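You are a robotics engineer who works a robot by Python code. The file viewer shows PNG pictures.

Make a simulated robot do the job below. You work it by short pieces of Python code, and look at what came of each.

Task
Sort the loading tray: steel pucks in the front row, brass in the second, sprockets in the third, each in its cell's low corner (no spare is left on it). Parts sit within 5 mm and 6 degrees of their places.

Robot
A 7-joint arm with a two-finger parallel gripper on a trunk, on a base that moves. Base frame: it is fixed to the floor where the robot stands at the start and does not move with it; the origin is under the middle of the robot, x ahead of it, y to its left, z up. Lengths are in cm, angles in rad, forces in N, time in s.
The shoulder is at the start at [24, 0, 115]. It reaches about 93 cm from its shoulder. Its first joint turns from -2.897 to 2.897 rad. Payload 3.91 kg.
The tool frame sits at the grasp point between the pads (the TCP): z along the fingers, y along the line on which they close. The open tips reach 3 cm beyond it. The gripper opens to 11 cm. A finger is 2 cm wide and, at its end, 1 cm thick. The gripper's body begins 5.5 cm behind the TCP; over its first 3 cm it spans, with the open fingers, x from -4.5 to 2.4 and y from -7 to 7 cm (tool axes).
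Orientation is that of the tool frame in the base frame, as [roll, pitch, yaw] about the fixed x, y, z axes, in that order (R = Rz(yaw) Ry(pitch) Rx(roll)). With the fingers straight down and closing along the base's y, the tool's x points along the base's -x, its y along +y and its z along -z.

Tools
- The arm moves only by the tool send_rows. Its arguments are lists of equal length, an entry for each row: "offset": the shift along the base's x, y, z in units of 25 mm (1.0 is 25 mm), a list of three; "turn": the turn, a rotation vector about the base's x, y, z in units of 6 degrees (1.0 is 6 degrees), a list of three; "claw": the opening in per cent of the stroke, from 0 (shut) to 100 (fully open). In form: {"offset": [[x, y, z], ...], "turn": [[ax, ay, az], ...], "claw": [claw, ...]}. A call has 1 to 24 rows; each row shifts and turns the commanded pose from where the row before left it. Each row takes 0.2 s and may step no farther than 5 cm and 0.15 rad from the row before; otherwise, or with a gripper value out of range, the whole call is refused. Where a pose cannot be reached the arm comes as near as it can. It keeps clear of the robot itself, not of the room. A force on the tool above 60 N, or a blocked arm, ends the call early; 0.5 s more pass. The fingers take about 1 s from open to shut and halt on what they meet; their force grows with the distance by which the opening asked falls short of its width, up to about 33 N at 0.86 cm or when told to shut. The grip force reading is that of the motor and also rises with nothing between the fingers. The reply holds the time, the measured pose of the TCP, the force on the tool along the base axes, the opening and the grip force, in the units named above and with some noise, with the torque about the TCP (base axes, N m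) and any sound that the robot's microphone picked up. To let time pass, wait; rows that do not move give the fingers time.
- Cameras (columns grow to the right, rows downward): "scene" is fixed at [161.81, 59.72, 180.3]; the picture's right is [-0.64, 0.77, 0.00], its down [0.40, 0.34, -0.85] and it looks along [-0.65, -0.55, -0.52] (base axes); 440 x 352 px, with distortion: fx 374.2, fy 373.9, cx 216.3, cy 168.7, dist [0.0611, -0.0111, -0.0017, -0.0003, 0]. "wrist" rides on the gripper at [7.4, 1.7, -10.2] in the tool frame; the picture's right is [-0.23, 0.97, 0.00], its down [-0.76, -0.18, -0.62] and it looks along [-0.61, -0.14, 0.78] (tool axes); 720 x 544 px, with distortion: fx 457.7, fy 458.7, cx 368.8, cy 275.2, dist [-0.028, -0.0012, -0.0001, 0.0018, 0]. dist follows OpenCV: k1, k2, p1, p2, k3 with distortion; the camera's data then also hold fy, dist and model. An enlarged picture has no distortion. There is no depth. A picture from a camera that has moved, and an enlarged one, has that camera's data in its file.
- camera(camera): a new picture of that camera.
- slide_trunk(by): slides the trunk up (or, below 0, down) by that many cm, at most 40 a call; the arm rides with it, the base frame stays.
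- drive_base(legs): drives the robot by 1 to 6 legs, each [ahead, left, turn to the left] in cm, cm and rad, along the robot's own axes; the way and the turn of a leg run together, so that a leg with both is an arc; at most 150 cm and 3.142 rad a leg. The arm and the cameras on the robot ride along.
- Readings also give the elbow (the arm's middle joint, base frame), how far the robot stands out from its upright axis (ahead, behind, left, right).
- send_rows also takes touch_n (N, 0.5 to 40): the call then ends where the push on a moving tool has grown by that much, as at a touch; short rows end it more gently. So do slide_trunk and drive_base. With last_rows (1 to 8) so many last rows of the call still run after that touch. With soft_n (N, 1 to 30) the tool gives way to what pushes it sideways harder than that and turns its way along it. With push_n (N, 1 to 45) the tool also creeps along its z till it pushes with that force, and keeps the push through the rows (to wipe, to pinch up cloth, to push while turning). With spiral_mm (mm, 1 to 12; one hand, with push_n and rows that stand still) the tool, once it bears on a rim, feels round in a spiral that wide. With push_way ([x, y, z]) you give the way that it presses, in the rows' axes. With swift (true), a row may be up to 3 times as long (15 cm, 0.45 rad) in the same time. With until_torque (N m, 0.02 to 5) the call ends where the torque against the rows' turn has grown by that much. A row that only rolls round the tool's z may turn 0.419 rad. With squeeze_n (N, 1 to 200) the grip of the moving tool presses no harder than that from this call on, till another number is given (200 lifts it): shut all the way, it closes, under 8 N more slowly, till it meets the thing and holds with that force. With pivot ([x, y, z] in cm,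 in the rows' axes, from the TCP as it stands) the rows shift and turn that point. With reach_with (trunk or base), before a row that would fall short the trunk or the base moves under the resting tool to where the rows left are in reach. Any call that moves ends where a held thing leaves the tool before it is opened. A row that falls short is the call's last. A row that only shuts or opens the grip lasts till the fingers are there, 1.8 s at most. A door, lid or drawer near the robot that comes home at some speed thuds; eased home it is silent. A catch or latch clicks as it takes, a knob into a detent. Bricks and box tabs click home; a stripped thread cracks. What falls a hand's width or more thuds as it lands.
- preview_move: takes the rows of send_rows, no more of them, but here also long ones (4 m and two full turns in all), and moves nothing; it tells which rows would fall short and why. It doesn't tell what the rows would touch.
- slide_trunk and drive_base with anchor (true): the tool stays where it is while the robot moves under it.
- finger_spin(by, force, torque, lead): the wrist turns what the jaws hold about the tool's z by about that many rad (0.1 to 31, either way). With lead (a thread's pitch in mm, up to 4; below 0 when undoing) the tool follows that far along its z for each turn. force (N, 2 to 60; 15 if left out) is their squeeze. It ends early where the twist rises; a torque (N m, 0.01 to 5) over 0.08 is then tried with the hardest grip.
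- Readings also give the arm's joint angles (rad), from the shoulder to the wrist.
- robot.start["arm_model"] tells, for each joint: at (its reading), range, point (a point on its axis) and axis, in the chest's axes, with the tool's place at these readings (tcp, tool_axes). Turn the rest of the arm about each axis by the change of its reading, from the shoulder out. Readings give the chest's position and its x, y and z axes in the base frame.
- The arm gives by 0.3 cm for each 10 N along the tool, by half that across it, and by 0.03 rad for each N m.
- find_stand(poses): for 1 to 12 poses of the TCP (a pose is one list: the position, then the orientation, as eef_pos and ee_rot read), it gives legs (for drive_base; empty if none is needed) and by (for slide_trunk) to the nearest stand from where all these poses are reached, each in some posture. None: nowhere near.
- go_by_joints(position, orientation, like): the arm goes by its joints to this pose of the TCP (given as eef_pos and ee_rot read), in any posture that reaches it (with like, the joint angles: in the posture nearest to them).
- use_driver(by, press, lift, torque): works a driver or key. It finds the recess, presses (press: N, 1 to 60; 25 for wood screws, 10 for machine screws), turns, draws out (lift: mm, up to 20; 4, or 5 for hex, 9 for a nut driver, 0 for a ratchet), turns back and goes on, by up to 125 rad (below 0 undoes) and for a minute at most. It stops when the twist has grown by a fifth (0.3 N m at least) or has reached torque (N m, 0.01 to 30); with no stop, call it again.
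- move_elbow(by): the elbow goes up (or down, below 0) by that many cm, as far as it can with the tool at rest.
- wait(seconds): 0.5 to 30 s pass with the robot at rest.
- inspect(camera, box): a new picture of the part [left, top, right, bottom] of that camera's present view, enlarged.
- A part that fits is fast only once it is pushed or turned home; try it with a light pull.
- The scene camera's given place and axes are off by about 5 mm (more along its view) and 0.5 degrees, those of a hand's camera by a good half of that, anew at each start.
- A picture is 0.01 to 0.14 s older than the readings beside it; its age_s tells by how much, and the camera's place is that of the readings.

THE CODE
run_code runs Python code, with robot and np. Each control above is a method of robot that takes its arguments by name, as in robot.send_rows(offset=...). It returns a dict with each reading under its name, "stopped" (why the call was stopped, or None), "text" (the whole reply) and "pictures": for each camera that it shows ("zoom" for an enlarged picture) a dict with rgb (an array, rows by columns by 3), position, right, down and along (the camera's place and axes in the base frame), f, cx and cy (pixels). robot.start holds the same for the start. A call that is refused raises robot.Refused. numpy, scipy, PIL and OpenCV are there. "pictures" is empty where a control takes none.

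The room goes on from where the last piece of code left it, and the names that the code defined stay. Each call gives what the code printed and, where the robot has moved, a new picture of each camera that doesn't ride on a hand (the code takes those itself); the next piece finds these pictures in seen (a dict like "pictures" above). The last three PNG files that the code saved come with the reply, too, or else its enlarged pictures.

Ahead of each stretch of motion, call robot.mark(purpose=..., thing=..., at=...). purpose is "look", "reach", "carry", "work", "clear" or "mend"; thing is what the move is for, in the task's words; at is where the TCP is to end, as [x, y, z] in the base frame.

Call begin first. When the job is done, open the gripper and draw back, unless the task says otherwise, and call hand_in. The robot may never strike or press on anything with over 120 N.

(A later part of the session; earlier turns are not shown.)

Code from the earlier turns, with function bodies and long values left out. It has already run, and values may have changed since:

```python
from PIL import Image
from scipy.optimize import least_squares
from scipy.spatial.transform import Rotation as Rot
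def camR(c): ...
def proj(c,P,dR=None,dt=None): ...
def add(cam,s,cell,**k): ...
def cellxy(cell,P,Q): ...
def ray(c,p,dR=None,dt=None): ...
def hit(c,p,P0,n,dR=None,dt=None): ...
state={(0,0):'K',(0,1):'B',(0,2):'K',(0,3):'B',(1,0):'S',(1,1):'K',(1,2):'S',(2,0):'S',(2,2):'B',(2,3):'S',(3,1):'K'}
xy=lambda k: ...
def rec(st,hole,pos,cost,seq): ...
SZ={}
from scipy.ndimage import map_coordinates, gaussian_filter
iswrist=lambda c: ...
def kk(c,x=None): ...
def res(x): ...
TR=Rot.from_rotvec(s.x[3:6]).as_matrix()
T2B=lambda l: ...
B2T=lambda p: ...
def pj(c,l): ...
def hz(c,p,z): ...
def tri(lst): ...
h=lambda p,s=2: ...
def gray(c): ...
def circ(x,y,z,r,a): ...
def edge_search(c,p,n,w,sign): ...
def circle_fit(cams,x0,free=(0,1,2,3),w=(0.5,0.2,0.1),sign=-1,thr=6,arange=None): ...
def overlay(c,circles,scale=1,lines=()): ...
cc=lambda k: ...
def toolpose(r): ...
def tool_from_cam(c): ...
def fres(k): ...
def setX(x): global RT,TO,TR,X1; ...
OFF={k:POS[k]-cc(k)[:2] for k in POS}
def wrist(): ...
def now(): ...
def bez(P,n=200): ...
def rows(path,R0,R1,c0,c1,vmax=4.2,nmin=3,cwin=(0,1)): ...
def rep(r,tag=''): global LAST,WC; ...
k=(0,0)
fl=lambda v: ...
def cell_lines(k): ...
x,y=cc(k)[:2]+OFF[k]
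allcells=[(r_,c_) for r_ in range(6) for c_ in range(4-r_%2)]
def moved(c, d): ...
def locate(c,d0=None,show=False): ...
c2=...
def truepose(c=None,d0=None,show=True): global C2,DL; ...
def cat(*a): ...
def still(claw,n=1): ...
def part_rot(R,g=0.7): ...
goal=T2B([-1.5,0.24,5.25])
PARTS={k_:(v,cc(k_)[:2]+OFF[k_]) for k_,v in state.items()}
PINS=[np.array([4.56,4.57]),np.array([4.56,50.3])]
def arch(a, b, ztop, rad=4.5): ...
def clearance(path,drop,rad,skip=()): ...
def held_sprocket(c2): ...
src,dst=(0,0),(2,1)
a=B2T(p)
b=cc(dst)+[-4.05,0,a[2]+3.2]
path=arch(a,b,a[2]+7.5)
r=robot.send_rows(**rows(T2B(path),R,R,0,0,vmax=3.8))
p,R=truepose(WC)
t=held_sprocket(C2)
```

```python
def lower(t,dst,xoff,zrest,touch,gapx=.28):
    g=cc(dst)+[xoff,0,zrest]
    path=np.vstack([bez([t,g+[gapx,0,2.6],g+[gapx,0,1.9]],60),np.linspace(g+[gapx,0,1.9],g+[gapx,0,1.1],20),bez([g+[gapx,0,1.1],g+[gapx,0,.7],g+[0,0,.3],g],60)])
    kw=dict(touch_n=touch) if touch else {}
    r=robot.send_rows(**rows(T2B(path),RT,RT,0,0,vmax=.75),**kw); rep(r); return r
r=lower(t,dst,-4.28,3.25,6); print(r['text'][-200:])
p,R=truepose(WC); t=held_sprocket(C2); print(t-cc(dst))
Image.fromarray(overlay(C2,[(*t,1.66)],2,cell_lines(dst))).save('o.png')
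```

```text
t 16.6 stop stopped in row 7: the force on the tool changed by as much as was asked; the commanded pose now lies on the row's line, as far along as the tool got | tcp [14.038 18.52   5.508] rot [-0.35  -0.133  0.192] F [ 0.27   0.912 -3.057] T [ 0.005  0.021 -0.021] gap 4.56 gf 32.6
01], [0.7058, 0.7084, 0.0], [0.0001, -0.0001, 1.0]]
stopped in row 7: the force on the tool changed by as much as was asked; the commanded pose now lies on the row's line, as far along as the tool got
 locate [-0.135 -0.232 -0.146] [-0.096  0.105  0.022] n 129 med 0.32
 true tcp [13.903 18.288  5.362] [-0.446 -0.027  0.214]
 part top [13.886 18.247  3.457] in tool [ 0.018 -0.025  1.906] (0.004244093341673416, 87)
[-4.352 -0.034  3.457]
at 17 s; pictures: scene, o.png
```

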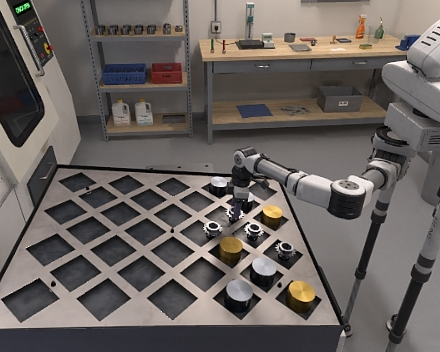

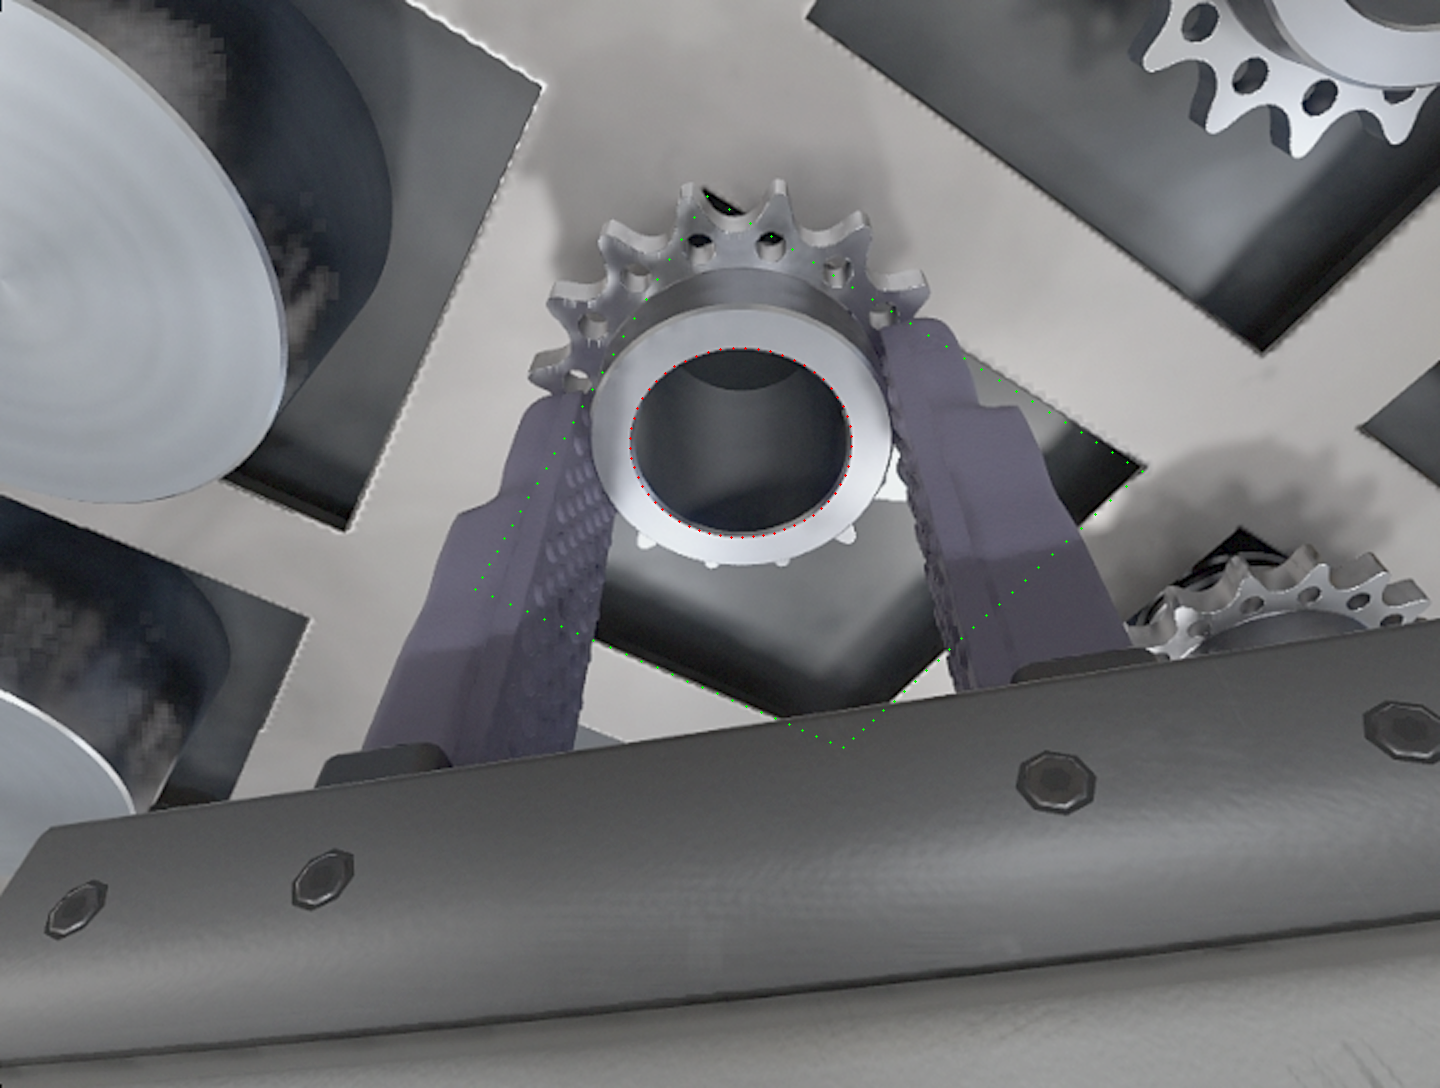

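```python
ZG={'K':5.25,'S':3.6,'B':3.6}; OPEN={'K':57,'S':86,'B':86}; NAME={'K':'sprocket','S':'steel puck','B':'brass puck'}
def puck_fit(c2,g,free=(0,1,2)):
    return circle_fit([c2],list(g)+[3.72],free=free,sign=-1,w=(.35,.15,.1),thr=8)
def release_and_go(src,dst,t,nxt,dz=0,dxy=(0,0)):
    global p,R
    v=PARTS.pop(src)[0]; PARTS[dst]=(v,np.array(t[:2])); vn,q=PARTS[nxt]
    a=B2T(p)+[dxy[0],dxy[1],dz]
    if dz or any(dxy):
        r=robot.send_rows(offset=[fl(TR@[dxy[0],dxy[1],dz]/2.5)],turn=[[0,0,0]],claw=[0]); print('F',np.array(r['ft_force'])@TR)
    robot.mark(purpose='clear',thing=NAME[v],at=fl(T2B(a)))
    r=robot.send_rows(**still(OPEN[v])); rep(r,'open'); WO=WC
    assert r['finger_gap']>OPEN[v]*.11-.5
    robot.mark(purpose='reach',thing=NAME[vn],at=fl(T2B(np.r_[q,ZG[vn]])))
    path=arch(a,np.r_[q,8.6],10.2,rad=3.2)
    r=robot.send_rows(**rows(T2B(path),R,part_rot(R,.5),OPEN[v],OPEN[vn],vmax=4.2,cwin=(.25,.7))); rep(r,'hover')
    d0=DL.copy(); d0[3:]=0
    d,c2=locate(WO,d0)
    f=circle_fit([c2],[t[0],t[1],3.27,1.66],free=(0,1,2),sign=1,w=(.3,.15,.1)) if v=='K' else puck_fit(c2,[t[0],t[1],3.45])
    print(' placed',dst,f[0][:3]-cc(dst),f[1:]); im1=overlay(c2,[f[0]],1,cell_lines(dst))
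    p,R=truepose(WC,d0)
    f=circle_fit([C2],[q[0],q[1],3.27,1.66],free=(0,1,3),sign=1,w=(.3,.15,.1)) if vn=='K' else puck_fit(C2,[q[0],q[1],3.45],(0,1,3))
    print(' next',nxt,f[0][:3]-cc(nxt),f[0][3],f[1:],'expected',q-cc(nxt)[:2])
    Image.fromarray(np.hstack([im1,overlay(C2,[f[0]],1,cell_lines(nxt))])).save('o.png')
    return f[0][:2]
q=release_and_go((0,0),(2,1),t,(1,0),dz=-.17)
```

```text
F [1.235 0.43  1.964]
open t 17.8 stop None | tcp [14.021 18.486  5.466] rot [-0.259 -0.191  0.184] F [-0.479 -0.769  3.686] T [ 0.09   0.05  -0.021] gap 6.25 gf 0.0
hover t 19.3 stop None | tcp [9.07  9.169 8.705] rot [-0.537 -0.303  0.166] F [ 0.305 -0.141  0.165] T [ 0.009 -0.007  0.019] gap 9.46 gf 0.1
 placed (2, 1) [-4.402  0.165  3.483] (0.004074038066149477, 86)
 locate [-0.173  0.005 -0.043] [-0.433  0.009 -0.243] n 221 med 0.53
 true tcp [8.897 9.173 8.662] [-0.97  -0.293 -0.076]
 next (1, 0) [-0.151  0.129  3.45 ] 3.7714635518248043 (0.011997330000240947, 79) expected [-0.133 -0.042]
at 19 s; pictures: scene, o.png
```

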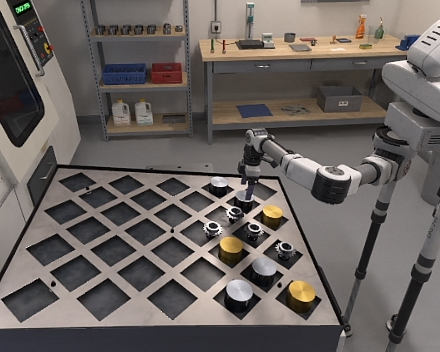

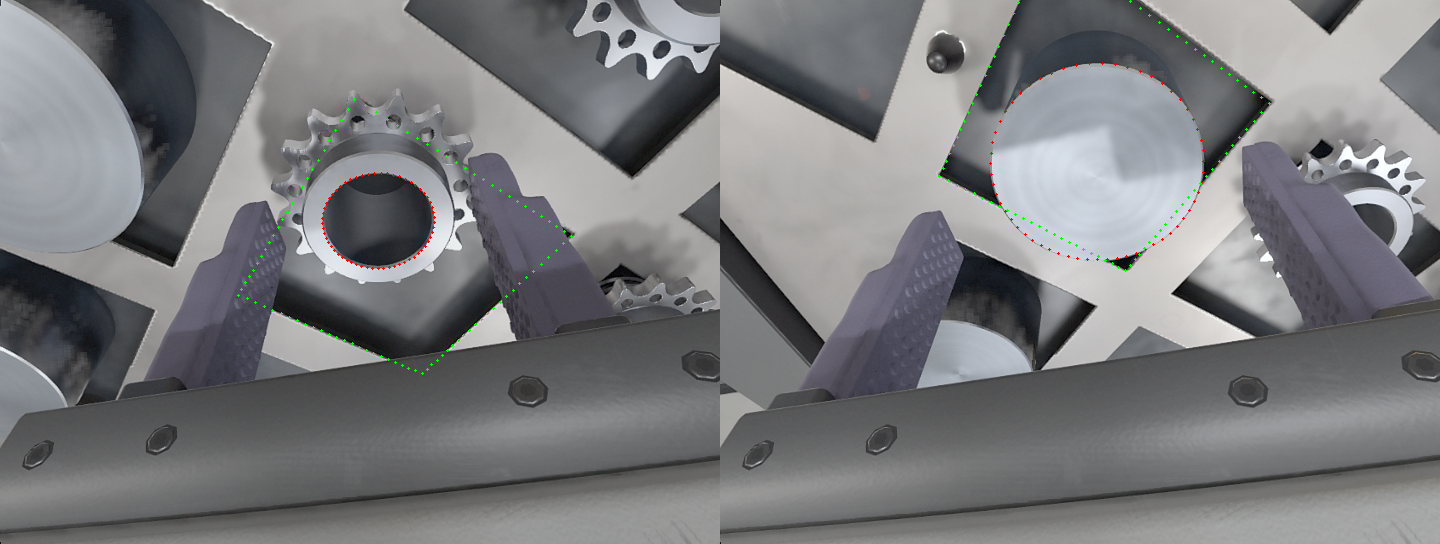

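```python
S0=robot.start['pictures']['scene']
def szoom(l):
    p_=pj(S0,l)[0]; return robot.inspect(camera='scene',box=[int(p_[0]-35),int(p_[1]-28),int(p_[0]+35),int(p_[1]+28)])['pictures']['zoom']
g=cc((2,1))+[-4.3,0,3.27]; z=szoom(g-[0,0,2])
f=circle_fit([z],list(g)+[1.66],free=(0,1),sign=1,w=(.4,.15,.1)); print(f[0][:3]-cc((2,1)),f[1:])
zw=robot.inspect(camera='wrist',box=[520,110,720,261])['pictures']['zoom']; zw2=moved(zw,DL)
x,y=f[0][:2]
C=[f[0],(x,y,3.27,2.25),(x,y,2,3.42)]
Image.fromarray(overlay(z,C,3)).save('o.png'); Image.fromarray(overlay(zw2,C,2,cell_lines((2,1)))).save('o2.png')
```

```text
[-4.208  0.133  3.27 ] (0.02414768966348979, 90)
at 19 s; pictures: o.png, o2.png
```

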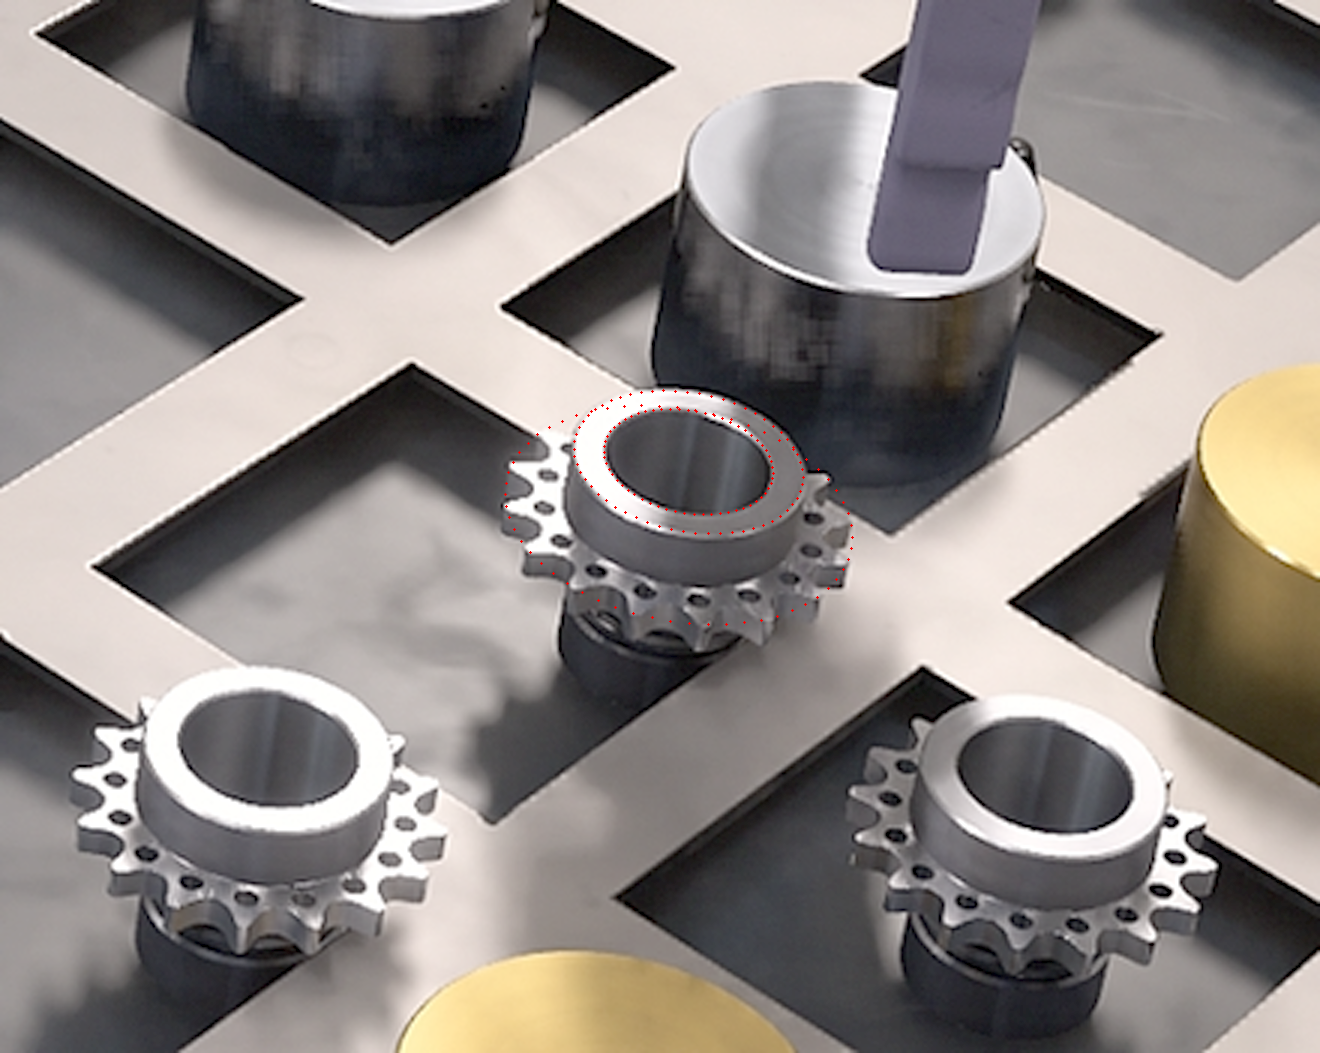

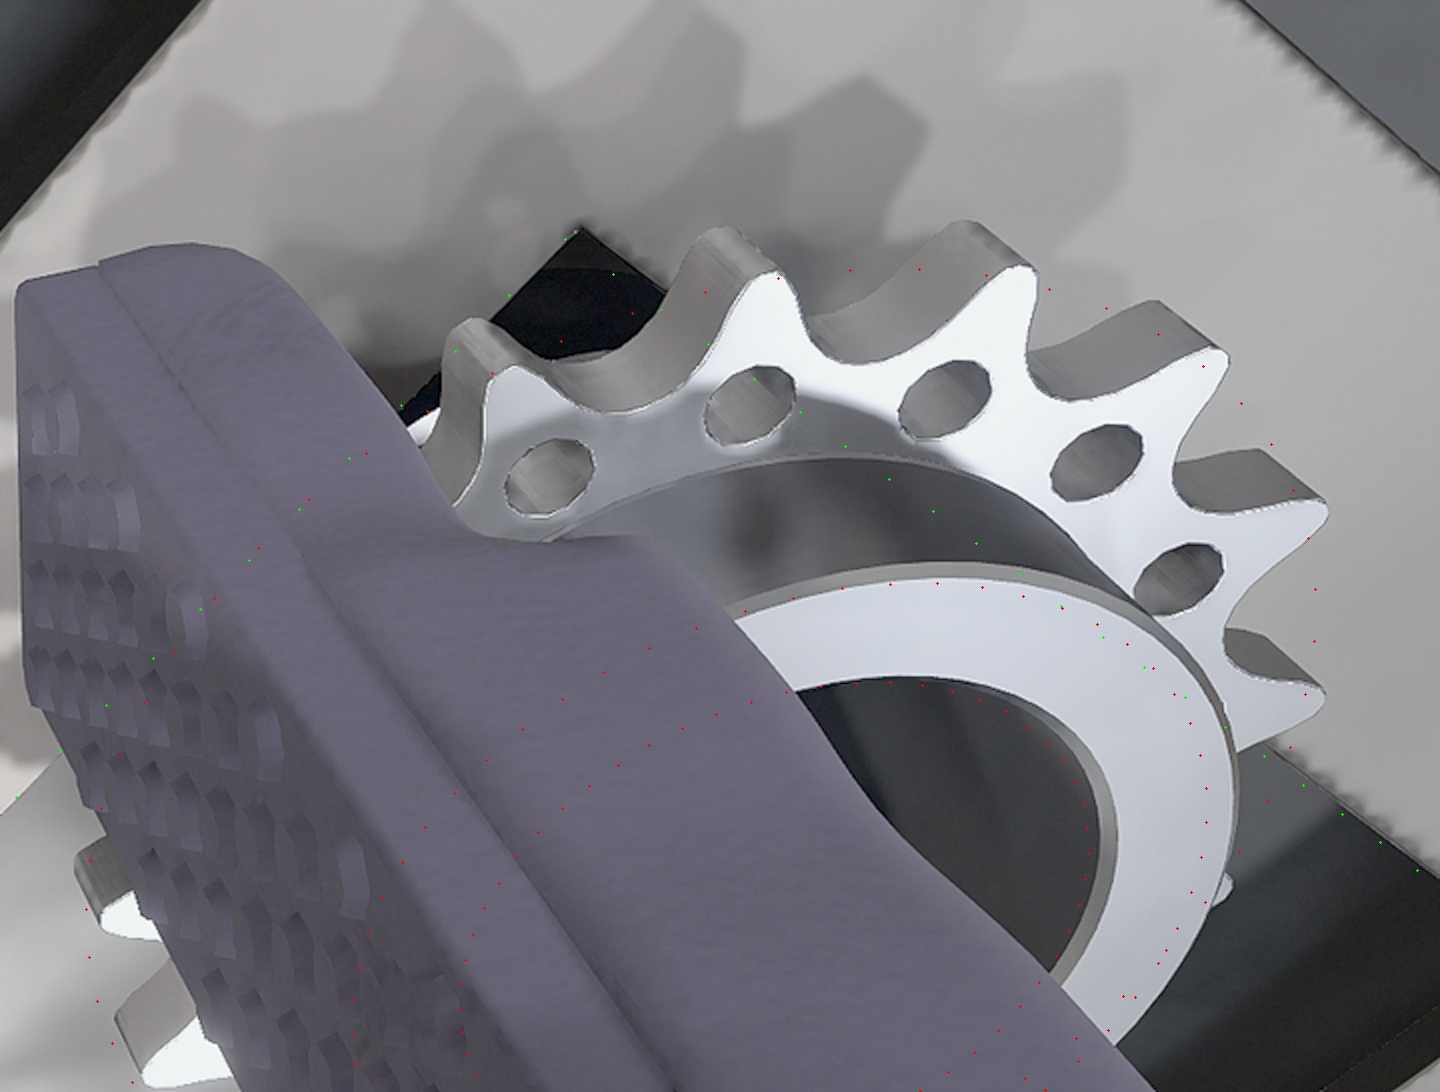

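```python
def tilt_fit(cams,x0,sign,aranges,ww=.25):
    x=np.r_[x0,0,0]
    for w_ in (ww,.12):
        E=[]
        for c,ar in zip(cams,aranges):
            a=np.linspace(*ar,70); Rr=Rot.from_rotvec([x[4],x[5],0]).as_matrix()
            p_=pj(c,x[:3]+circ(0,0,0,x[3],a)@Rr.T); p2=pj(c,x[:3]+circ(0,0,0,x[3]+.1,a)@Rr.T); n=p2-p_; sc=np.linalg.norm(n,axis=1).mean()*10; n/=np.linalg.norm(n,axis=1)[:,None]
            q_,st=edge_search(c,p_,n,max(2.5,w_*sc),sign); E.append((c,q_[st>15]))
        def f(y):
            n=Rot.from_rotvec([y[4],y[5],0]).as_matrix()[:,2]
            return np.concatenate([np.linalg.norm(B2T(hit(c,q_,T2B(y[:3]),TR@n,*kk(c)))-y[:3],axis=1)-y[3] for c,q_ in E]+[[(y[2]-x0[2])*.01]])
        s=least_squares(f,x,loss='cauchy',f_scale=.03); x=s.x
    return x[:4],np.degrees(x[4:]),float(np.median(np.abs(s.fun))),len(s.fun)
full=(0,2*np.pi)
o=tilt_fit([z,zw2],[x,y+.1,3.3,1.68],1,[full,(0.9,3.3)]); print('2,1 both',o[0][:3]-cc((2,1)),o)
print('2,1',tilt_fit([z],[x,y,3.27,1.66],1,[full]))
for k_ in[(3,1),(1,1)]: o=tilt_fit([z],list(PARTS[k_][1])+[3.27,1.66],1,[full]); print(k_,o[0][:3]-cc(k_),o)
ims=[]
for xx,yy in [(x,y),PARTS[(3,1)][1],PARTS[(1,1)][1]]:
    c=szoom([xx,yy,1]); ff=circle_fit([c],[xx,yy,3.27,1.66],free=(0,1),sign=1,w=(.4,.15,.1))[0]; xx,yy=ff[:2]
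    im=overlay(c,[(xx,yy,-1.5,1.9),(xx,yy,2,3.42)],4); p_=pj(c,[xx,yy,.8])[0]*4
    ims.append(im[int(p_[1])-280:int(p_[1])+280,int(p_[0])-280:int(p_[0])+280])
Image.fromarray(np.hstack(ims)).save('o.png')
```

```text
2,1 both [-4.193  0.253  3.315] (array([14.046, 18.535,  3.315,  1.667]), array([-0.074, -2.976]), 0.02382683902333871, 130)
2,1 (array([ 41.876, 125.436,  85.151,   0.   ]), array([-44.798,   4.684]), 4.447056223989982e-06, 71)
(3, 1) [14.519 98.012 85.15 ] (array([ 41.876, 125.435,  85.15 ,   0.   ]), array([128.096,  36.117]), 6.585295500722286e-06, 71)
(1, 1) [32.672 98.006  3.27 ] (array([ 41.791, 125.429,   3.27 ,  81.882]), array([-81.162, -38.845]), 1.4210854715202004e-14, 71)
at 19 s; pictures: o.png
```

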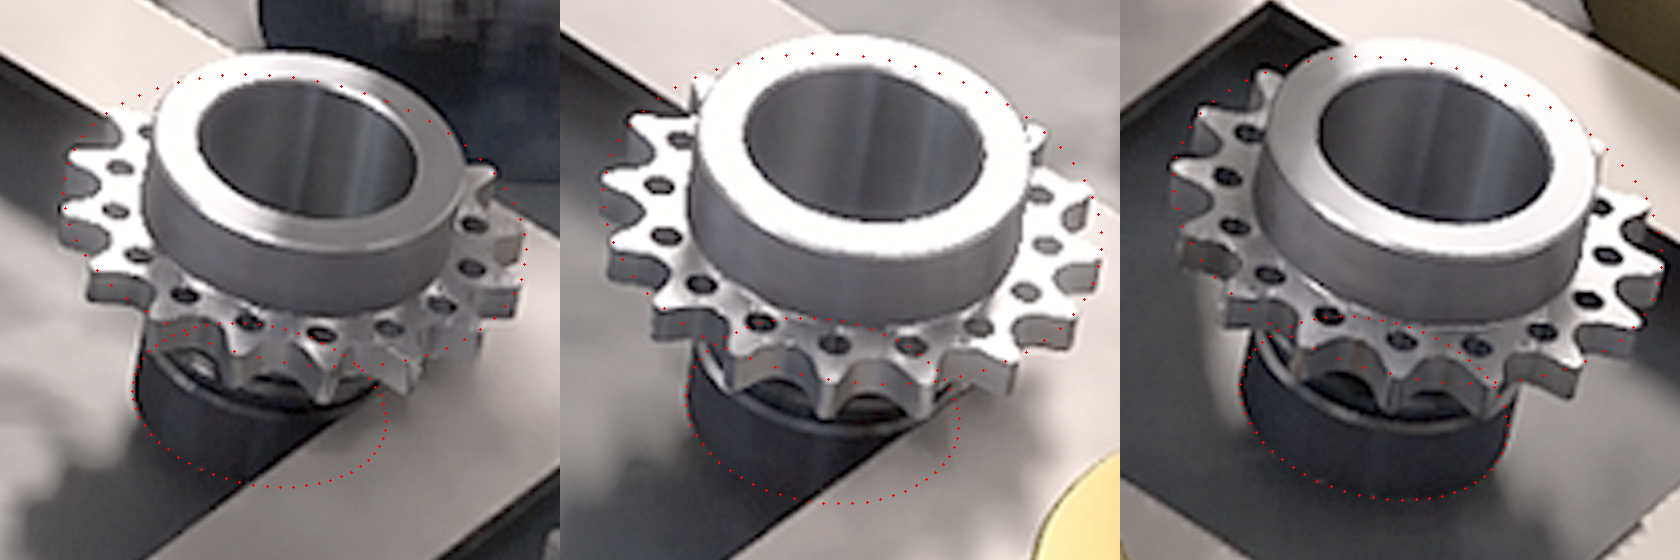

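```python
ZG.update(K=5.45,S=3.8,B=3.8)
PARTS[(2,1)]=('K',cc((2,1))[:2]+[-4.2,.18])
XO={'K':-4.30,'S':-1.70,'B':-1.70}
def held_puck(c2):
    p,R=tool_from_cam(c2); g=B2T(p+R@np.array([0,0,.35]))
    f=puck_fit(c2,g); l=(T2B(f[0][:3])-p)@R
    print(' part top',f[0][:3],'in tool',l,f[1:]); return f[0][:3]
def grasp(src,q):
    global p,R,IMG
    v=PARTS[src][0]; goal=T2B(np.r_[q,ZG[v]])
    r=robot.send_rows(**cat(rows(bez([p,goal+TR[:,2]*3,goal]),R,part_rot(R,.5),OPEN[v],OPEN[v],vmax=1.8),still(0,1))); rep(r,'grip')
    d0=DL.copy(); d0[3:]=0
    p,R=truepose(WC,d0); t=held_sprocket(C2) if v=='K' else held_puck(C2)
    IMG=overlay(C2,[(*t,1.66 if v=='K' else 3.72)],1,cell_lines(src)); Image.fromarray(IMG).save('o.png')
    assert r['stopped'] is None and abs(r['finger_gap']-(4.55 if v=='K' else 7.45))<.35
    return t
def carry(src,dst,lift):
    global p,R
    v=PARTS[src][0]; sag=0 if v=='K' else .55
    a=B2T(p); b=cc(dst)+[XO[v]+.3,0,a[2]+3.0+sag]
    path=arch(a,b,a[2]+lift+sag,rad=min(4.5,lift-2.5)); cl=clearance(path,a[2]+1.5+sag,3.75,[src]); print('clearance',cl); assert cl>1.0
    robot.mark(purpose='carry',thing=NAME[v],at=fl(T2B(cc(dst)+[XO[v],0,ZG[v]])))
    r=robot.send_rows(**rows(T2B(path),R,R,0,0,vmax=3.8 if v=='K' else 3.0)); rep(r,'carry'); print(' aim',b-[0,0,sag])
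    d0=DL.copy(); d0[3:]=0
    p,R=truepose(WC,d0); t=held_sprocket(C2) if v=='K' else held_puck(C2); print(' rel',t-cc(dst))
    Image.fromarray(np.hstack([IMG,overlay(C2,[(*t,1.66 if v=='K' else 3.72)],1,cell_lines(dst))])).save('o.png')
    return t
src,dst=(1,0),(0,0)
t0=grasp(src,q); t=carry(src,dst,5.5)
```

```text
grip t 21.7 stop None | tcp [9.11  9.471 3.847] rot [ 0.065 -0.308  0.132] F [-0.329 -0.567 -0.362] T [0.029 0.014 0.006] gap 7.45 gf 32.4
 locate [-0.097 -0.463 -0.203] [ 0.74  -0.264 -0.066] n 88 med 0.44
 true tcp [9.012 9.008 3.643] [ 0.805 -0.573  0.064]
 part top [8.966 8.99  3.494] in tool [ 0.048 -0.02   0.148] (0.007348163609079528, 67)
clearance 1.7265644487834277
carry t 24.0 stop None | tcp [-1.311  0.343  7.398] rot [ 0.153 -0.166  0.214] F [ -1.319  -0.254 -16.158] T [0.064 0.035 0.002] gap 7.45 gf 32.8
 aim [-1.4    0.     6.643]
 locate [-0.033 -0.363 -0.441] [ 1.148  0.208 -0.197] n 102 med 0.34
 true tcp [-1.344 -0.02   6.957] [1.302 0.039 0.015]
 part top [-1.391 -0.04   6.851] in tool [ 0.048 -0.023  0.106] (0.009247461572171378, 62)
 rel [-1.391 -0.04   6.851]
at 24 s; pictures: scene, o.png
```

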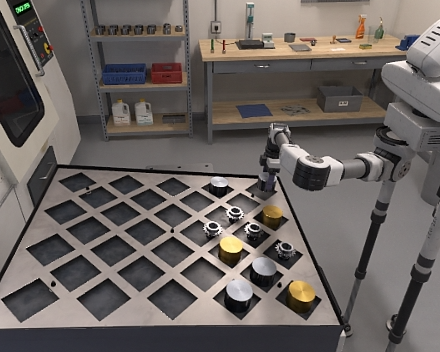

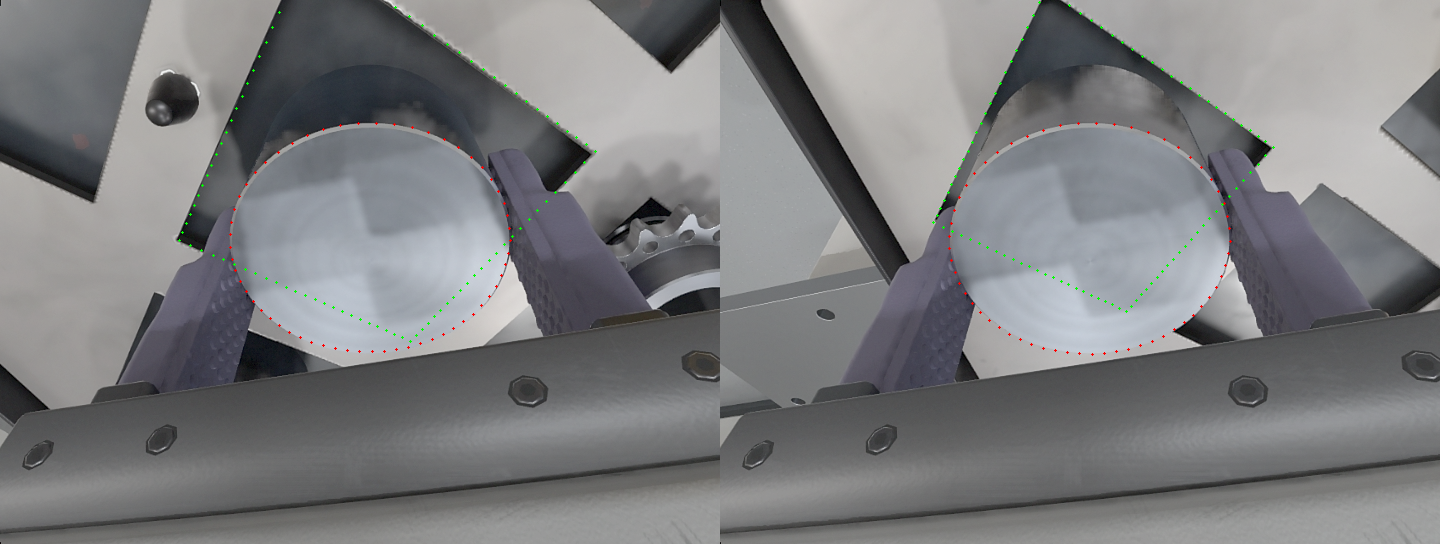

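```python
def lower(t,dst,v,gapx=.28):
    global p,R
    zrest,extra,touch=(3.38,0.03,12) if v=='K' else (3.47,EXTRA,28)
    g=cc(dst)+[XO[v],0,zrest]
    path=np.vstack([bez([t,g+[gapx,0,2.5],g+[gapx,0,1.9]],60),np.linspace(g+[gapx,0,1.9],g+[gapx,0,1.1],20),bez([g+[gapx,0,1.1],g+[gapx,0,.7],g+[0,0,.4],g],60),np.linspace(g,g-[0,0,extra],10)])
    r=robot.send_rows(**rows(T2B(path),RT,RT,0,0,vmax=.7),touch_n=touch); rep(r,'lower')
    d0=DL.copy(); d0[3:]=0
    p,R=truepose(WC,d0); t=held_sprocket(C2) if v=='K' else held_puck(C2); print(' rel',t-cc(dst))
    Image.fromarray(overlay(C2,[(*t,1.66 if v=='K' else 3.72)],2,cell_lines(dst))).save('o.png')
    return t
EXTRA=.3
t=lower(t,dst,'S')
```

```text
lower t 26.0 stop None | tcp [-1.504  0.352  3.867] rot [-0.097 -0.401  0.151] F [ -0.652  -1.66  -13.012] T [ 0.099  0.    -0.002] gap 7.45 gf 32.6
 locate [-0.184 -0.385 -0.664] [ 2.075 -2.058  0.286] n 52 med 0.54
 true tcp [-1.688 -0.034  3.204] [ 1.977 -2.462  0.428]
 part top [-1.902 -0.093  3.393] in tool [ 0.206 -0.051 -0.201] (0.01389341751531492, 50)
 rel [-1.902 -0.093  3.393]
at 26 s; pictures: scene, o.png
```

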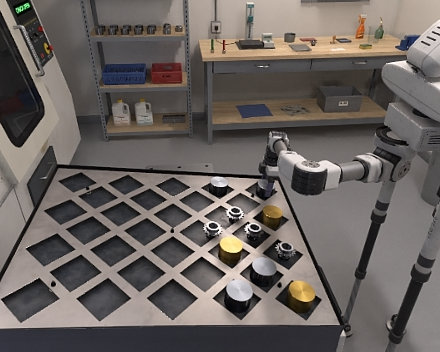

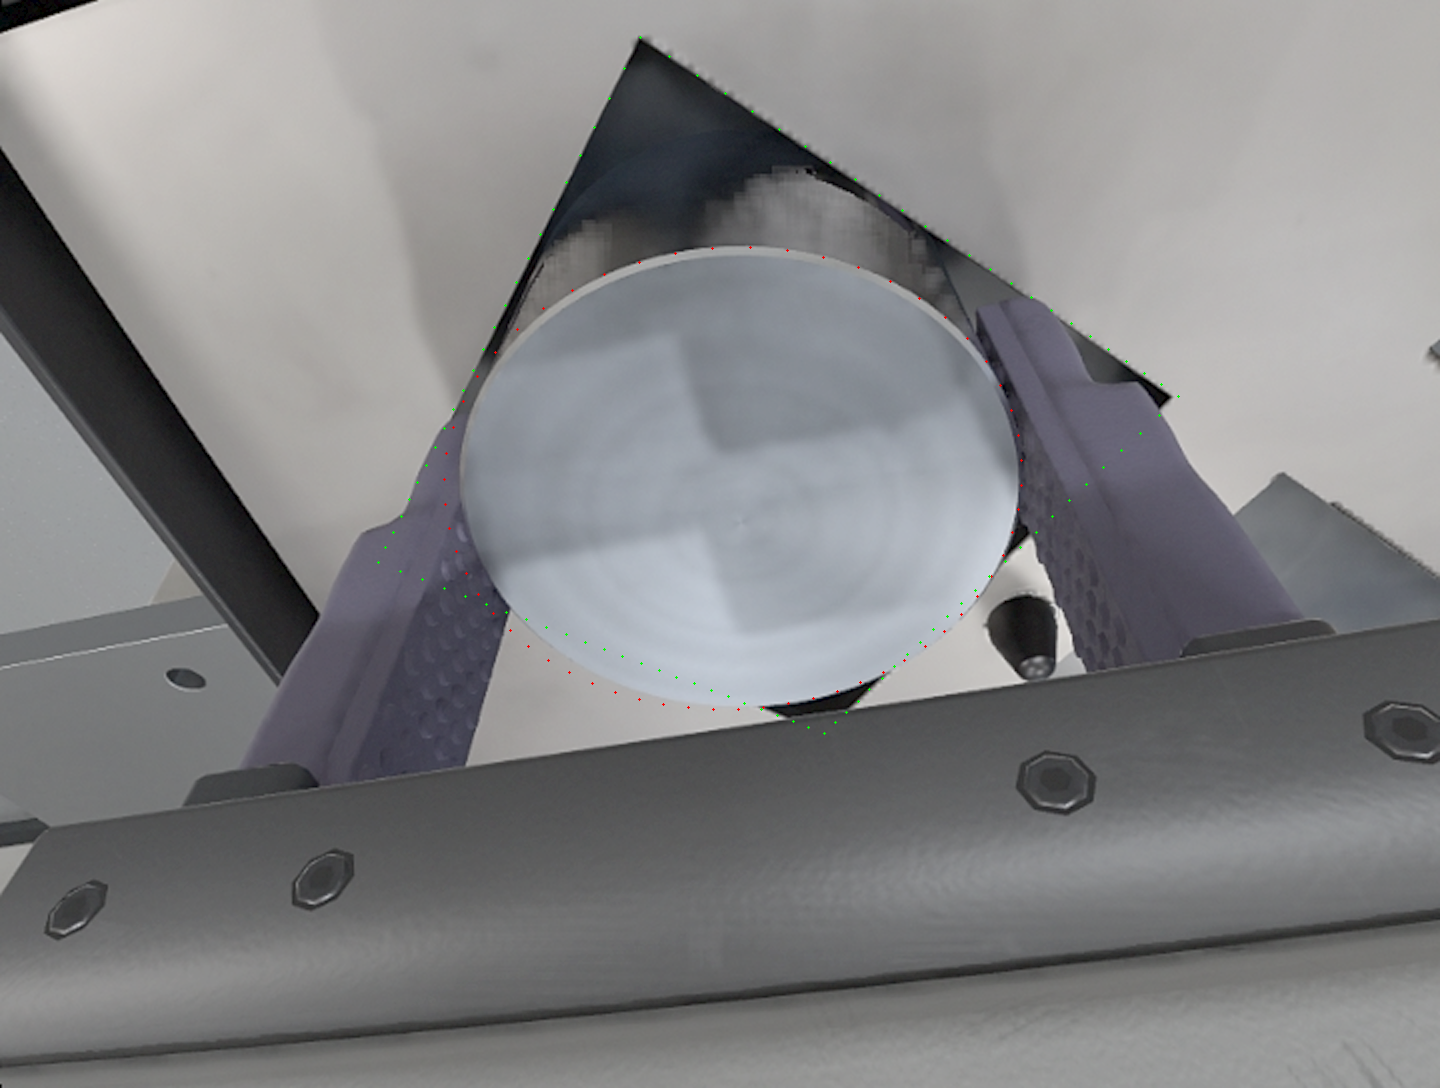

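```python
def locate(c,d0=None,show=False):
    d=np.zeros(6) if d0 is None else d0.copy(); dp=np.array([-.1,-.2,-.12])
    for ww in(0.6,0.25,0.12):
        c2=moved(c,d); Q=[];A_=[];N_=[];SC=[]
        for k in allcells:
            for A,B in cell_lines(k):
                L=np.linspace(A,B,34)[1:-1]; n=(A+B)/2-cc(k); n/=np.linalg.norm(n)
                qc=(T2B(L)-c2['position'])@camR(c2).T; L=L[(qc[:,2]>3)&(np.abs(qc[:,0])<.85*qc[:,2])&(np.abs(qc[:,1])<.65*qc[:,2])]
                if len(L)==0: continue
                p=pj(c2,L); nn=pj(c2,L+n*.1)-p; sc=np.linalg.norm(nn,axis=1)*10; nn/=np.linalg.norm(nn,axis=1)[:,None]
                q,st=edge_search(c2,p,nn,max(2.5,ww*sc.mean()),1)
                o=q+nn*4; Io=map_coordinates(gray(c),[o[:,1],o[:,0]],order=1,mode='nearest')
                ok=(st>10)&(Io>110)&(q[:,1]<412-q[:,0]*.15)
                Q+=list(q[ok]); A_+=[A]*ok.sum(); N_+=[n]*ok.sum(); SC+=list(sc[ok])
        Q,A_,N_,SC=map(np.array,(Q,A_,N_,SC)); fs=max(.7,ww*5)
        def e(y): return ((hz(moved(c,y),Q,0)-A_)*N_).sum(1)*SC
        def f(y):
            r=e(y); return np.r_[.4*np.sign(r)*fs*np.sqrt(np.log1p((r/fs)**2)),y[3:]/.003,(y[:3]-dp)/.25]
        s=least_squares(f,d,x_scale=[1,1,1,.02,.02,.02]); d=s.x
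    if show: print(' locate',d[:3],np.degrees(d[3:]),'n',len(Q),'med',round(float(np.median(np.abs(e(d)))),2))
    return d,moved(c,d)
p,R=truepose(WC); t=held_puck(C2); print(t)
q=release_and_go(src,dst,t,(0,1),dz=-.25)
def check(k):
    v,q=PARTS[k]; z=szoom(np.r_[q,1.5])
    f=circle_fit([z],list(q)+[3.27,1.66],free=(0,1),sign=1,w=(.4,.15,.1)) if v=='K' else circle_fit([z],list(q)+[3.43,3.73],free=(0,1),sign=0,w=(.3,.15,.1))
    print('scene',k,v,f[0][:2]-cc(k)[:2],f[1:]); return overlay(z,[f[0]],2,cell_lines(k))
Image.fromarray(check(dst)).save('o2.png')
```

```text
locate [-0.143 -0.229 -0.255] [ 0.011 -0.001 -0.034] n 56 med 0.64
 true tcp [-1.647  0.123  3.613] [-0.086 -0.402  0.116]
 part top [-1.698  0.095  3.48 ] in tool [ 0.052 -0.027  0.133] (0.010425559115923022, 67)
[-1.698  0.095  3.48 ]
F [ 0.03   2.959 -4.444]
open t 28.1 stop None | tcp [-1.772  0.427  4.012] rot [-0.076 -0.346  0.213] F [ 0.269 -0.566 -0.132] T [-0.019 -0.021  0.022] gap 9.48 gf 0.0
hover t 30.1 stop None | tcp [ 0.14  18.647  8.727] rot [0.301 0.121 0.057] F [-0.487 -0.916  1.27 ] T [0.001 0.    0.01 ] gap 9.48 gf 0.1
 placed (0, 0) [-1.694 -0.006  3.524] (0.0141558777929649, 70)
 locate [-0.068 -0.241 -0.143] [ 0.082  0.05  -0.163] n 254 med 0.68
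 true tcp [ 0.071 18.405  8.585] [ 0.383  0.171 -0.106]
 next (0, 1) [ 0.089 -0.023  3.45 ] 3.7014516749352717 (0.013730139873323166, 76) expected [ 0.057 -0.038]
scene (0, 0) S [-1.7    0.119] (0.04249551803518603, 57)
at 30 s; pictures: scene, o.png, o2.png
```

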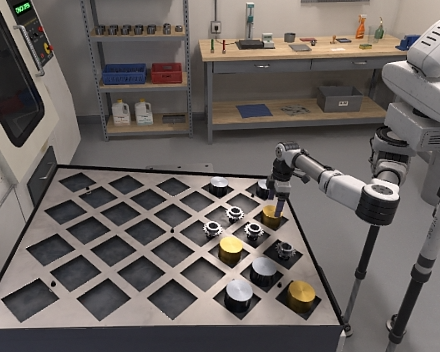

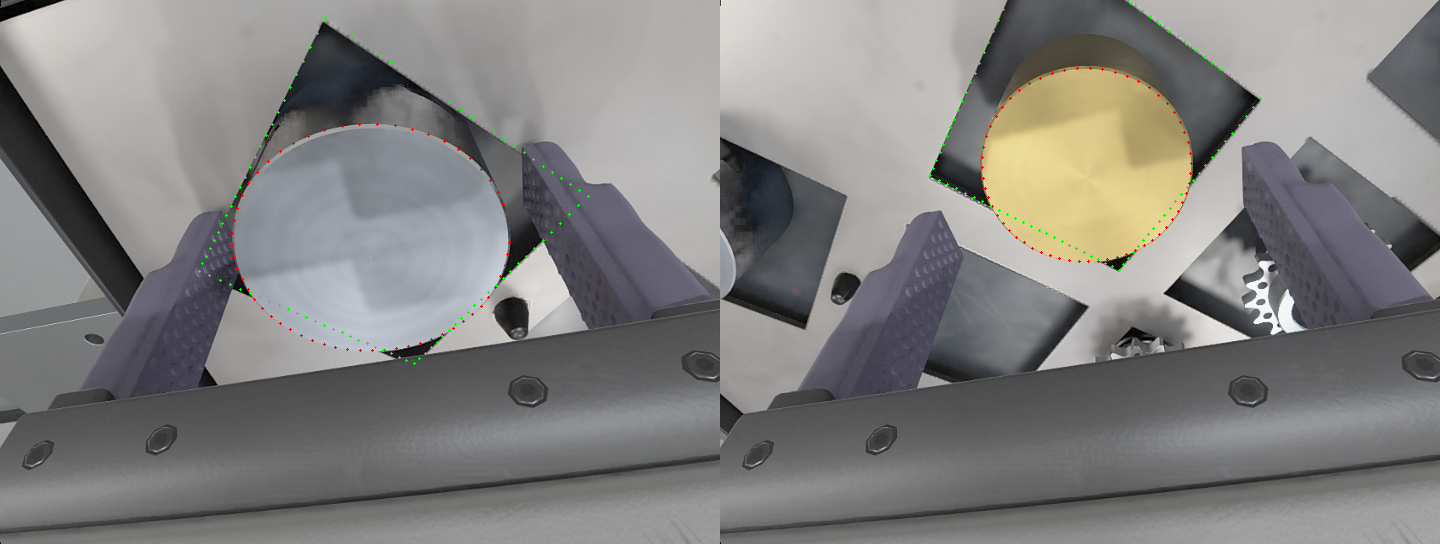

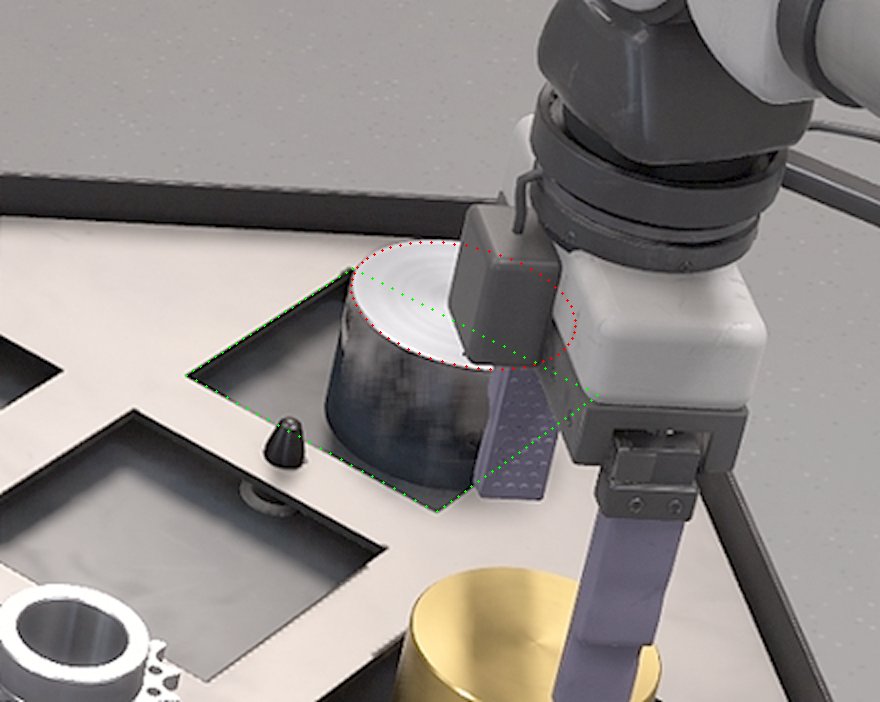

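```python
src,dst=(0,1),(1,0); EXTRA=.55
t0=grasp(src,q); t=carry(src,dst,5.5); t=lower(t,dst,'B')
```

```text
grip t 32.5 stop None | tcp [ 0.086 18.437  3.908] rot [-0.016 -0.272  0.233] F [-1.094  4.381 -0.785] T [-0.324 -0.177  0.09 ] gap 7.46 gf 32.9
 locate [ 0.005 -0.161 -0.151] [-0.065 -0.014 -0.024] n 126 med 0.3
 true tcp [ 0.091 18.277  3.757] [-0.081 -0.286  0.209]
 part top [ 0.006 18.247  3.502] in tool [ 0.087 -0.029  0.255] (0.007935180445345802, 56)
clearance 1.1062193858886733
carry t 35.4 stop None | tcp [7.684 9.272 7.447] rot [ 0.061 -0.182  0.228] F [ -2.436  -0.33  -17.735] T [ 0.006  0.035 -0.011] gap 7.46 gf 32.8
 aim [7.719 9.141 6.757]
 locate [-0.144 -0.233 -0.131] [ 0.015 -0.017  0.018] n 135 med 0.57
 true tcp [7.539 9.039 7.315] [ 0.076 -0.198  0.246]
 part top [7.455 8.983 7.109] in tool [ 0.086 -0.056  0.206] (0.01350749157999509, 59)
 rel [-1.664 -0.158  7.109]
lower t 37.5 stop None | tcp [7.769 9.382 3.938] rot [-0.11  -0.268  0.184] F [ 1.422 -1.073 -5.307] T [ 0.286  0.141 -0.106] gap 7.46 gf 32.2
 locate [-0.169 -0.176 -0.211] [ 0.002  0.008 -0.037] n 88 med 0.34
 true tcp [7.6   9.206 3.728] [-0.108 -0.261  0.147]
 part top [7.496 9.171 3.516] in tool [ 0.105 -0.034  0.212] (0.01587654976533992, 57)
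 rel [-1.623  0.031  3.516]
at 38 s; pictures: scene, o.png
```

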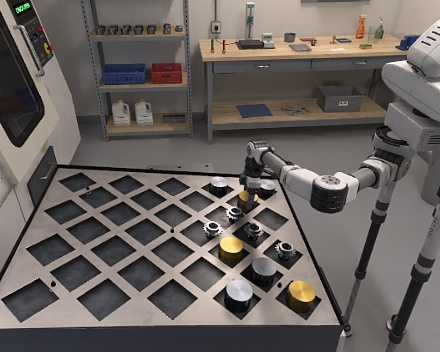

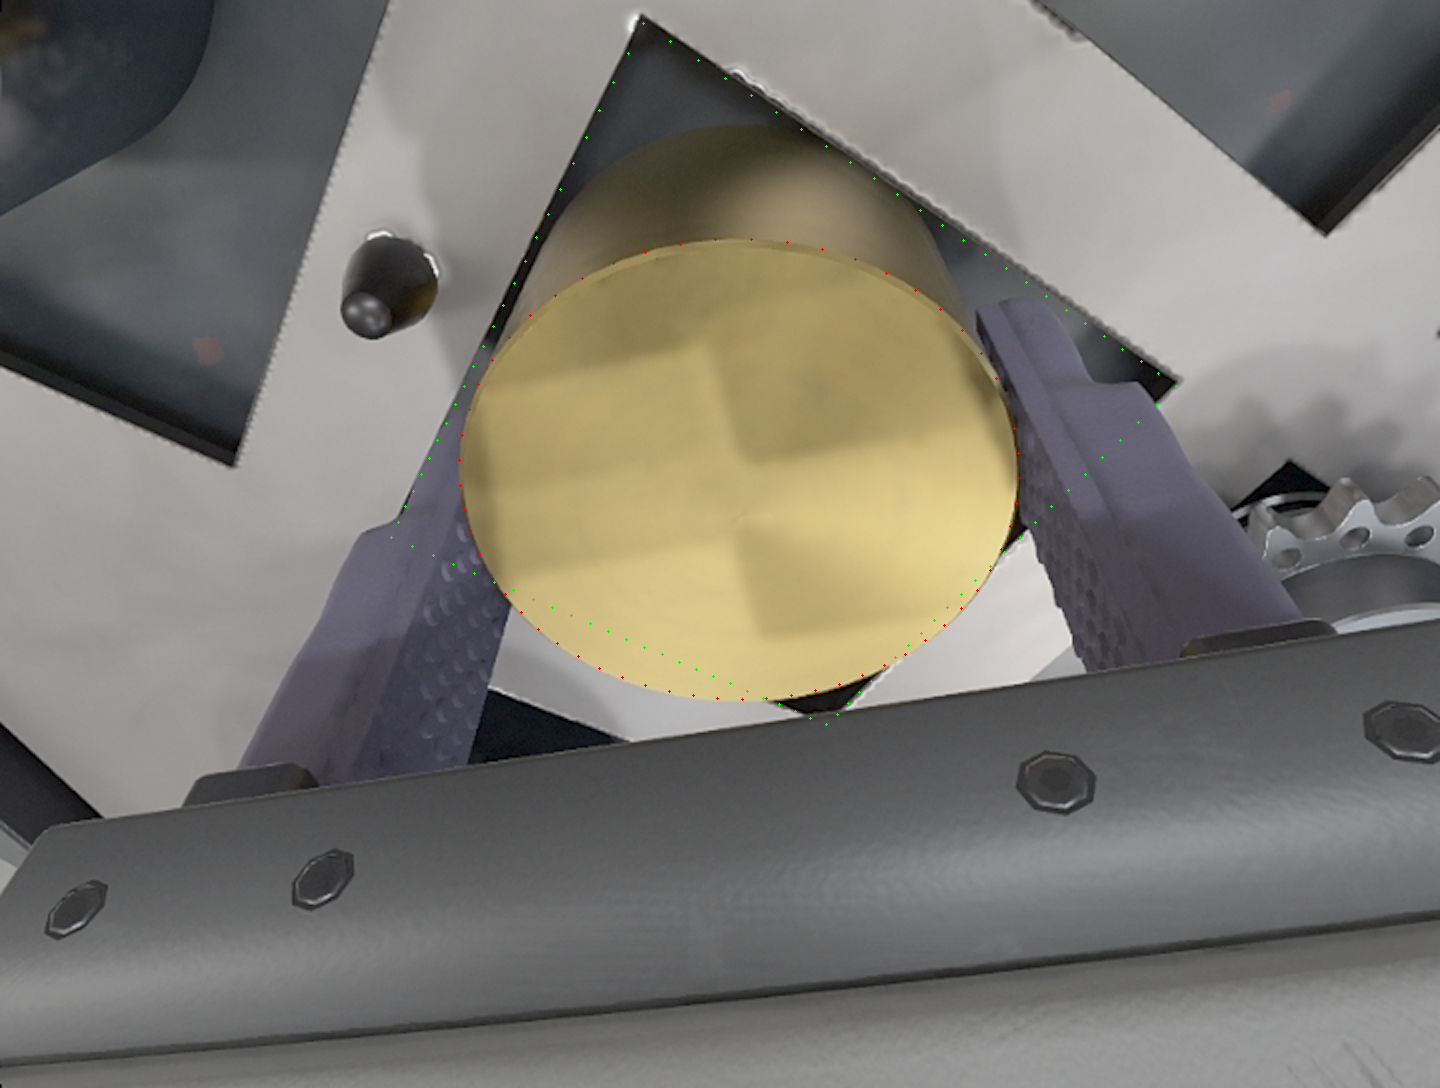

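```python
q=release_and_go(src,dst,t,(2,0)); Image.fromarray(check(dst)).save('o2.png')
```

```text
open t 40.1 stop None | tcp [7.687 9.422 3.984] rot [-0.16  -0.161  0.235] F [ 0.504 -0.777  0.042] T [0.015 0.    0.008] gap 9.44 gf 0.0
hover t 42.0 stop None | tcp [18.097  0.22   8.13 ] rot [-0.023  0.107  0.109] F [-0.548  0.214  0.771] T [-0.029  0.028 -0.007] gap 9.44 gf 0.1
 placed (1, 0) [-1.672  0.051  3.5  ] (0.01814562668216224, 62)
 locate [ 0.005 -0.311 -0.122] [0.025 0.032 0.014] n 150 med 0.32
 true tcp [18.102 -0.091  8.008] [0.002 0.139 0.123]
 next (2, 0) [-0.094 -0.008  3.45 ] 3.744038614477781 (0.009578761067107422, 87) expected [-0.101  0.007]
scene (1, 0) B [-1.557 -0.037] (0.02650768305147455, 81)
at 42 s; pictures: scene, o.png, o2.png
```

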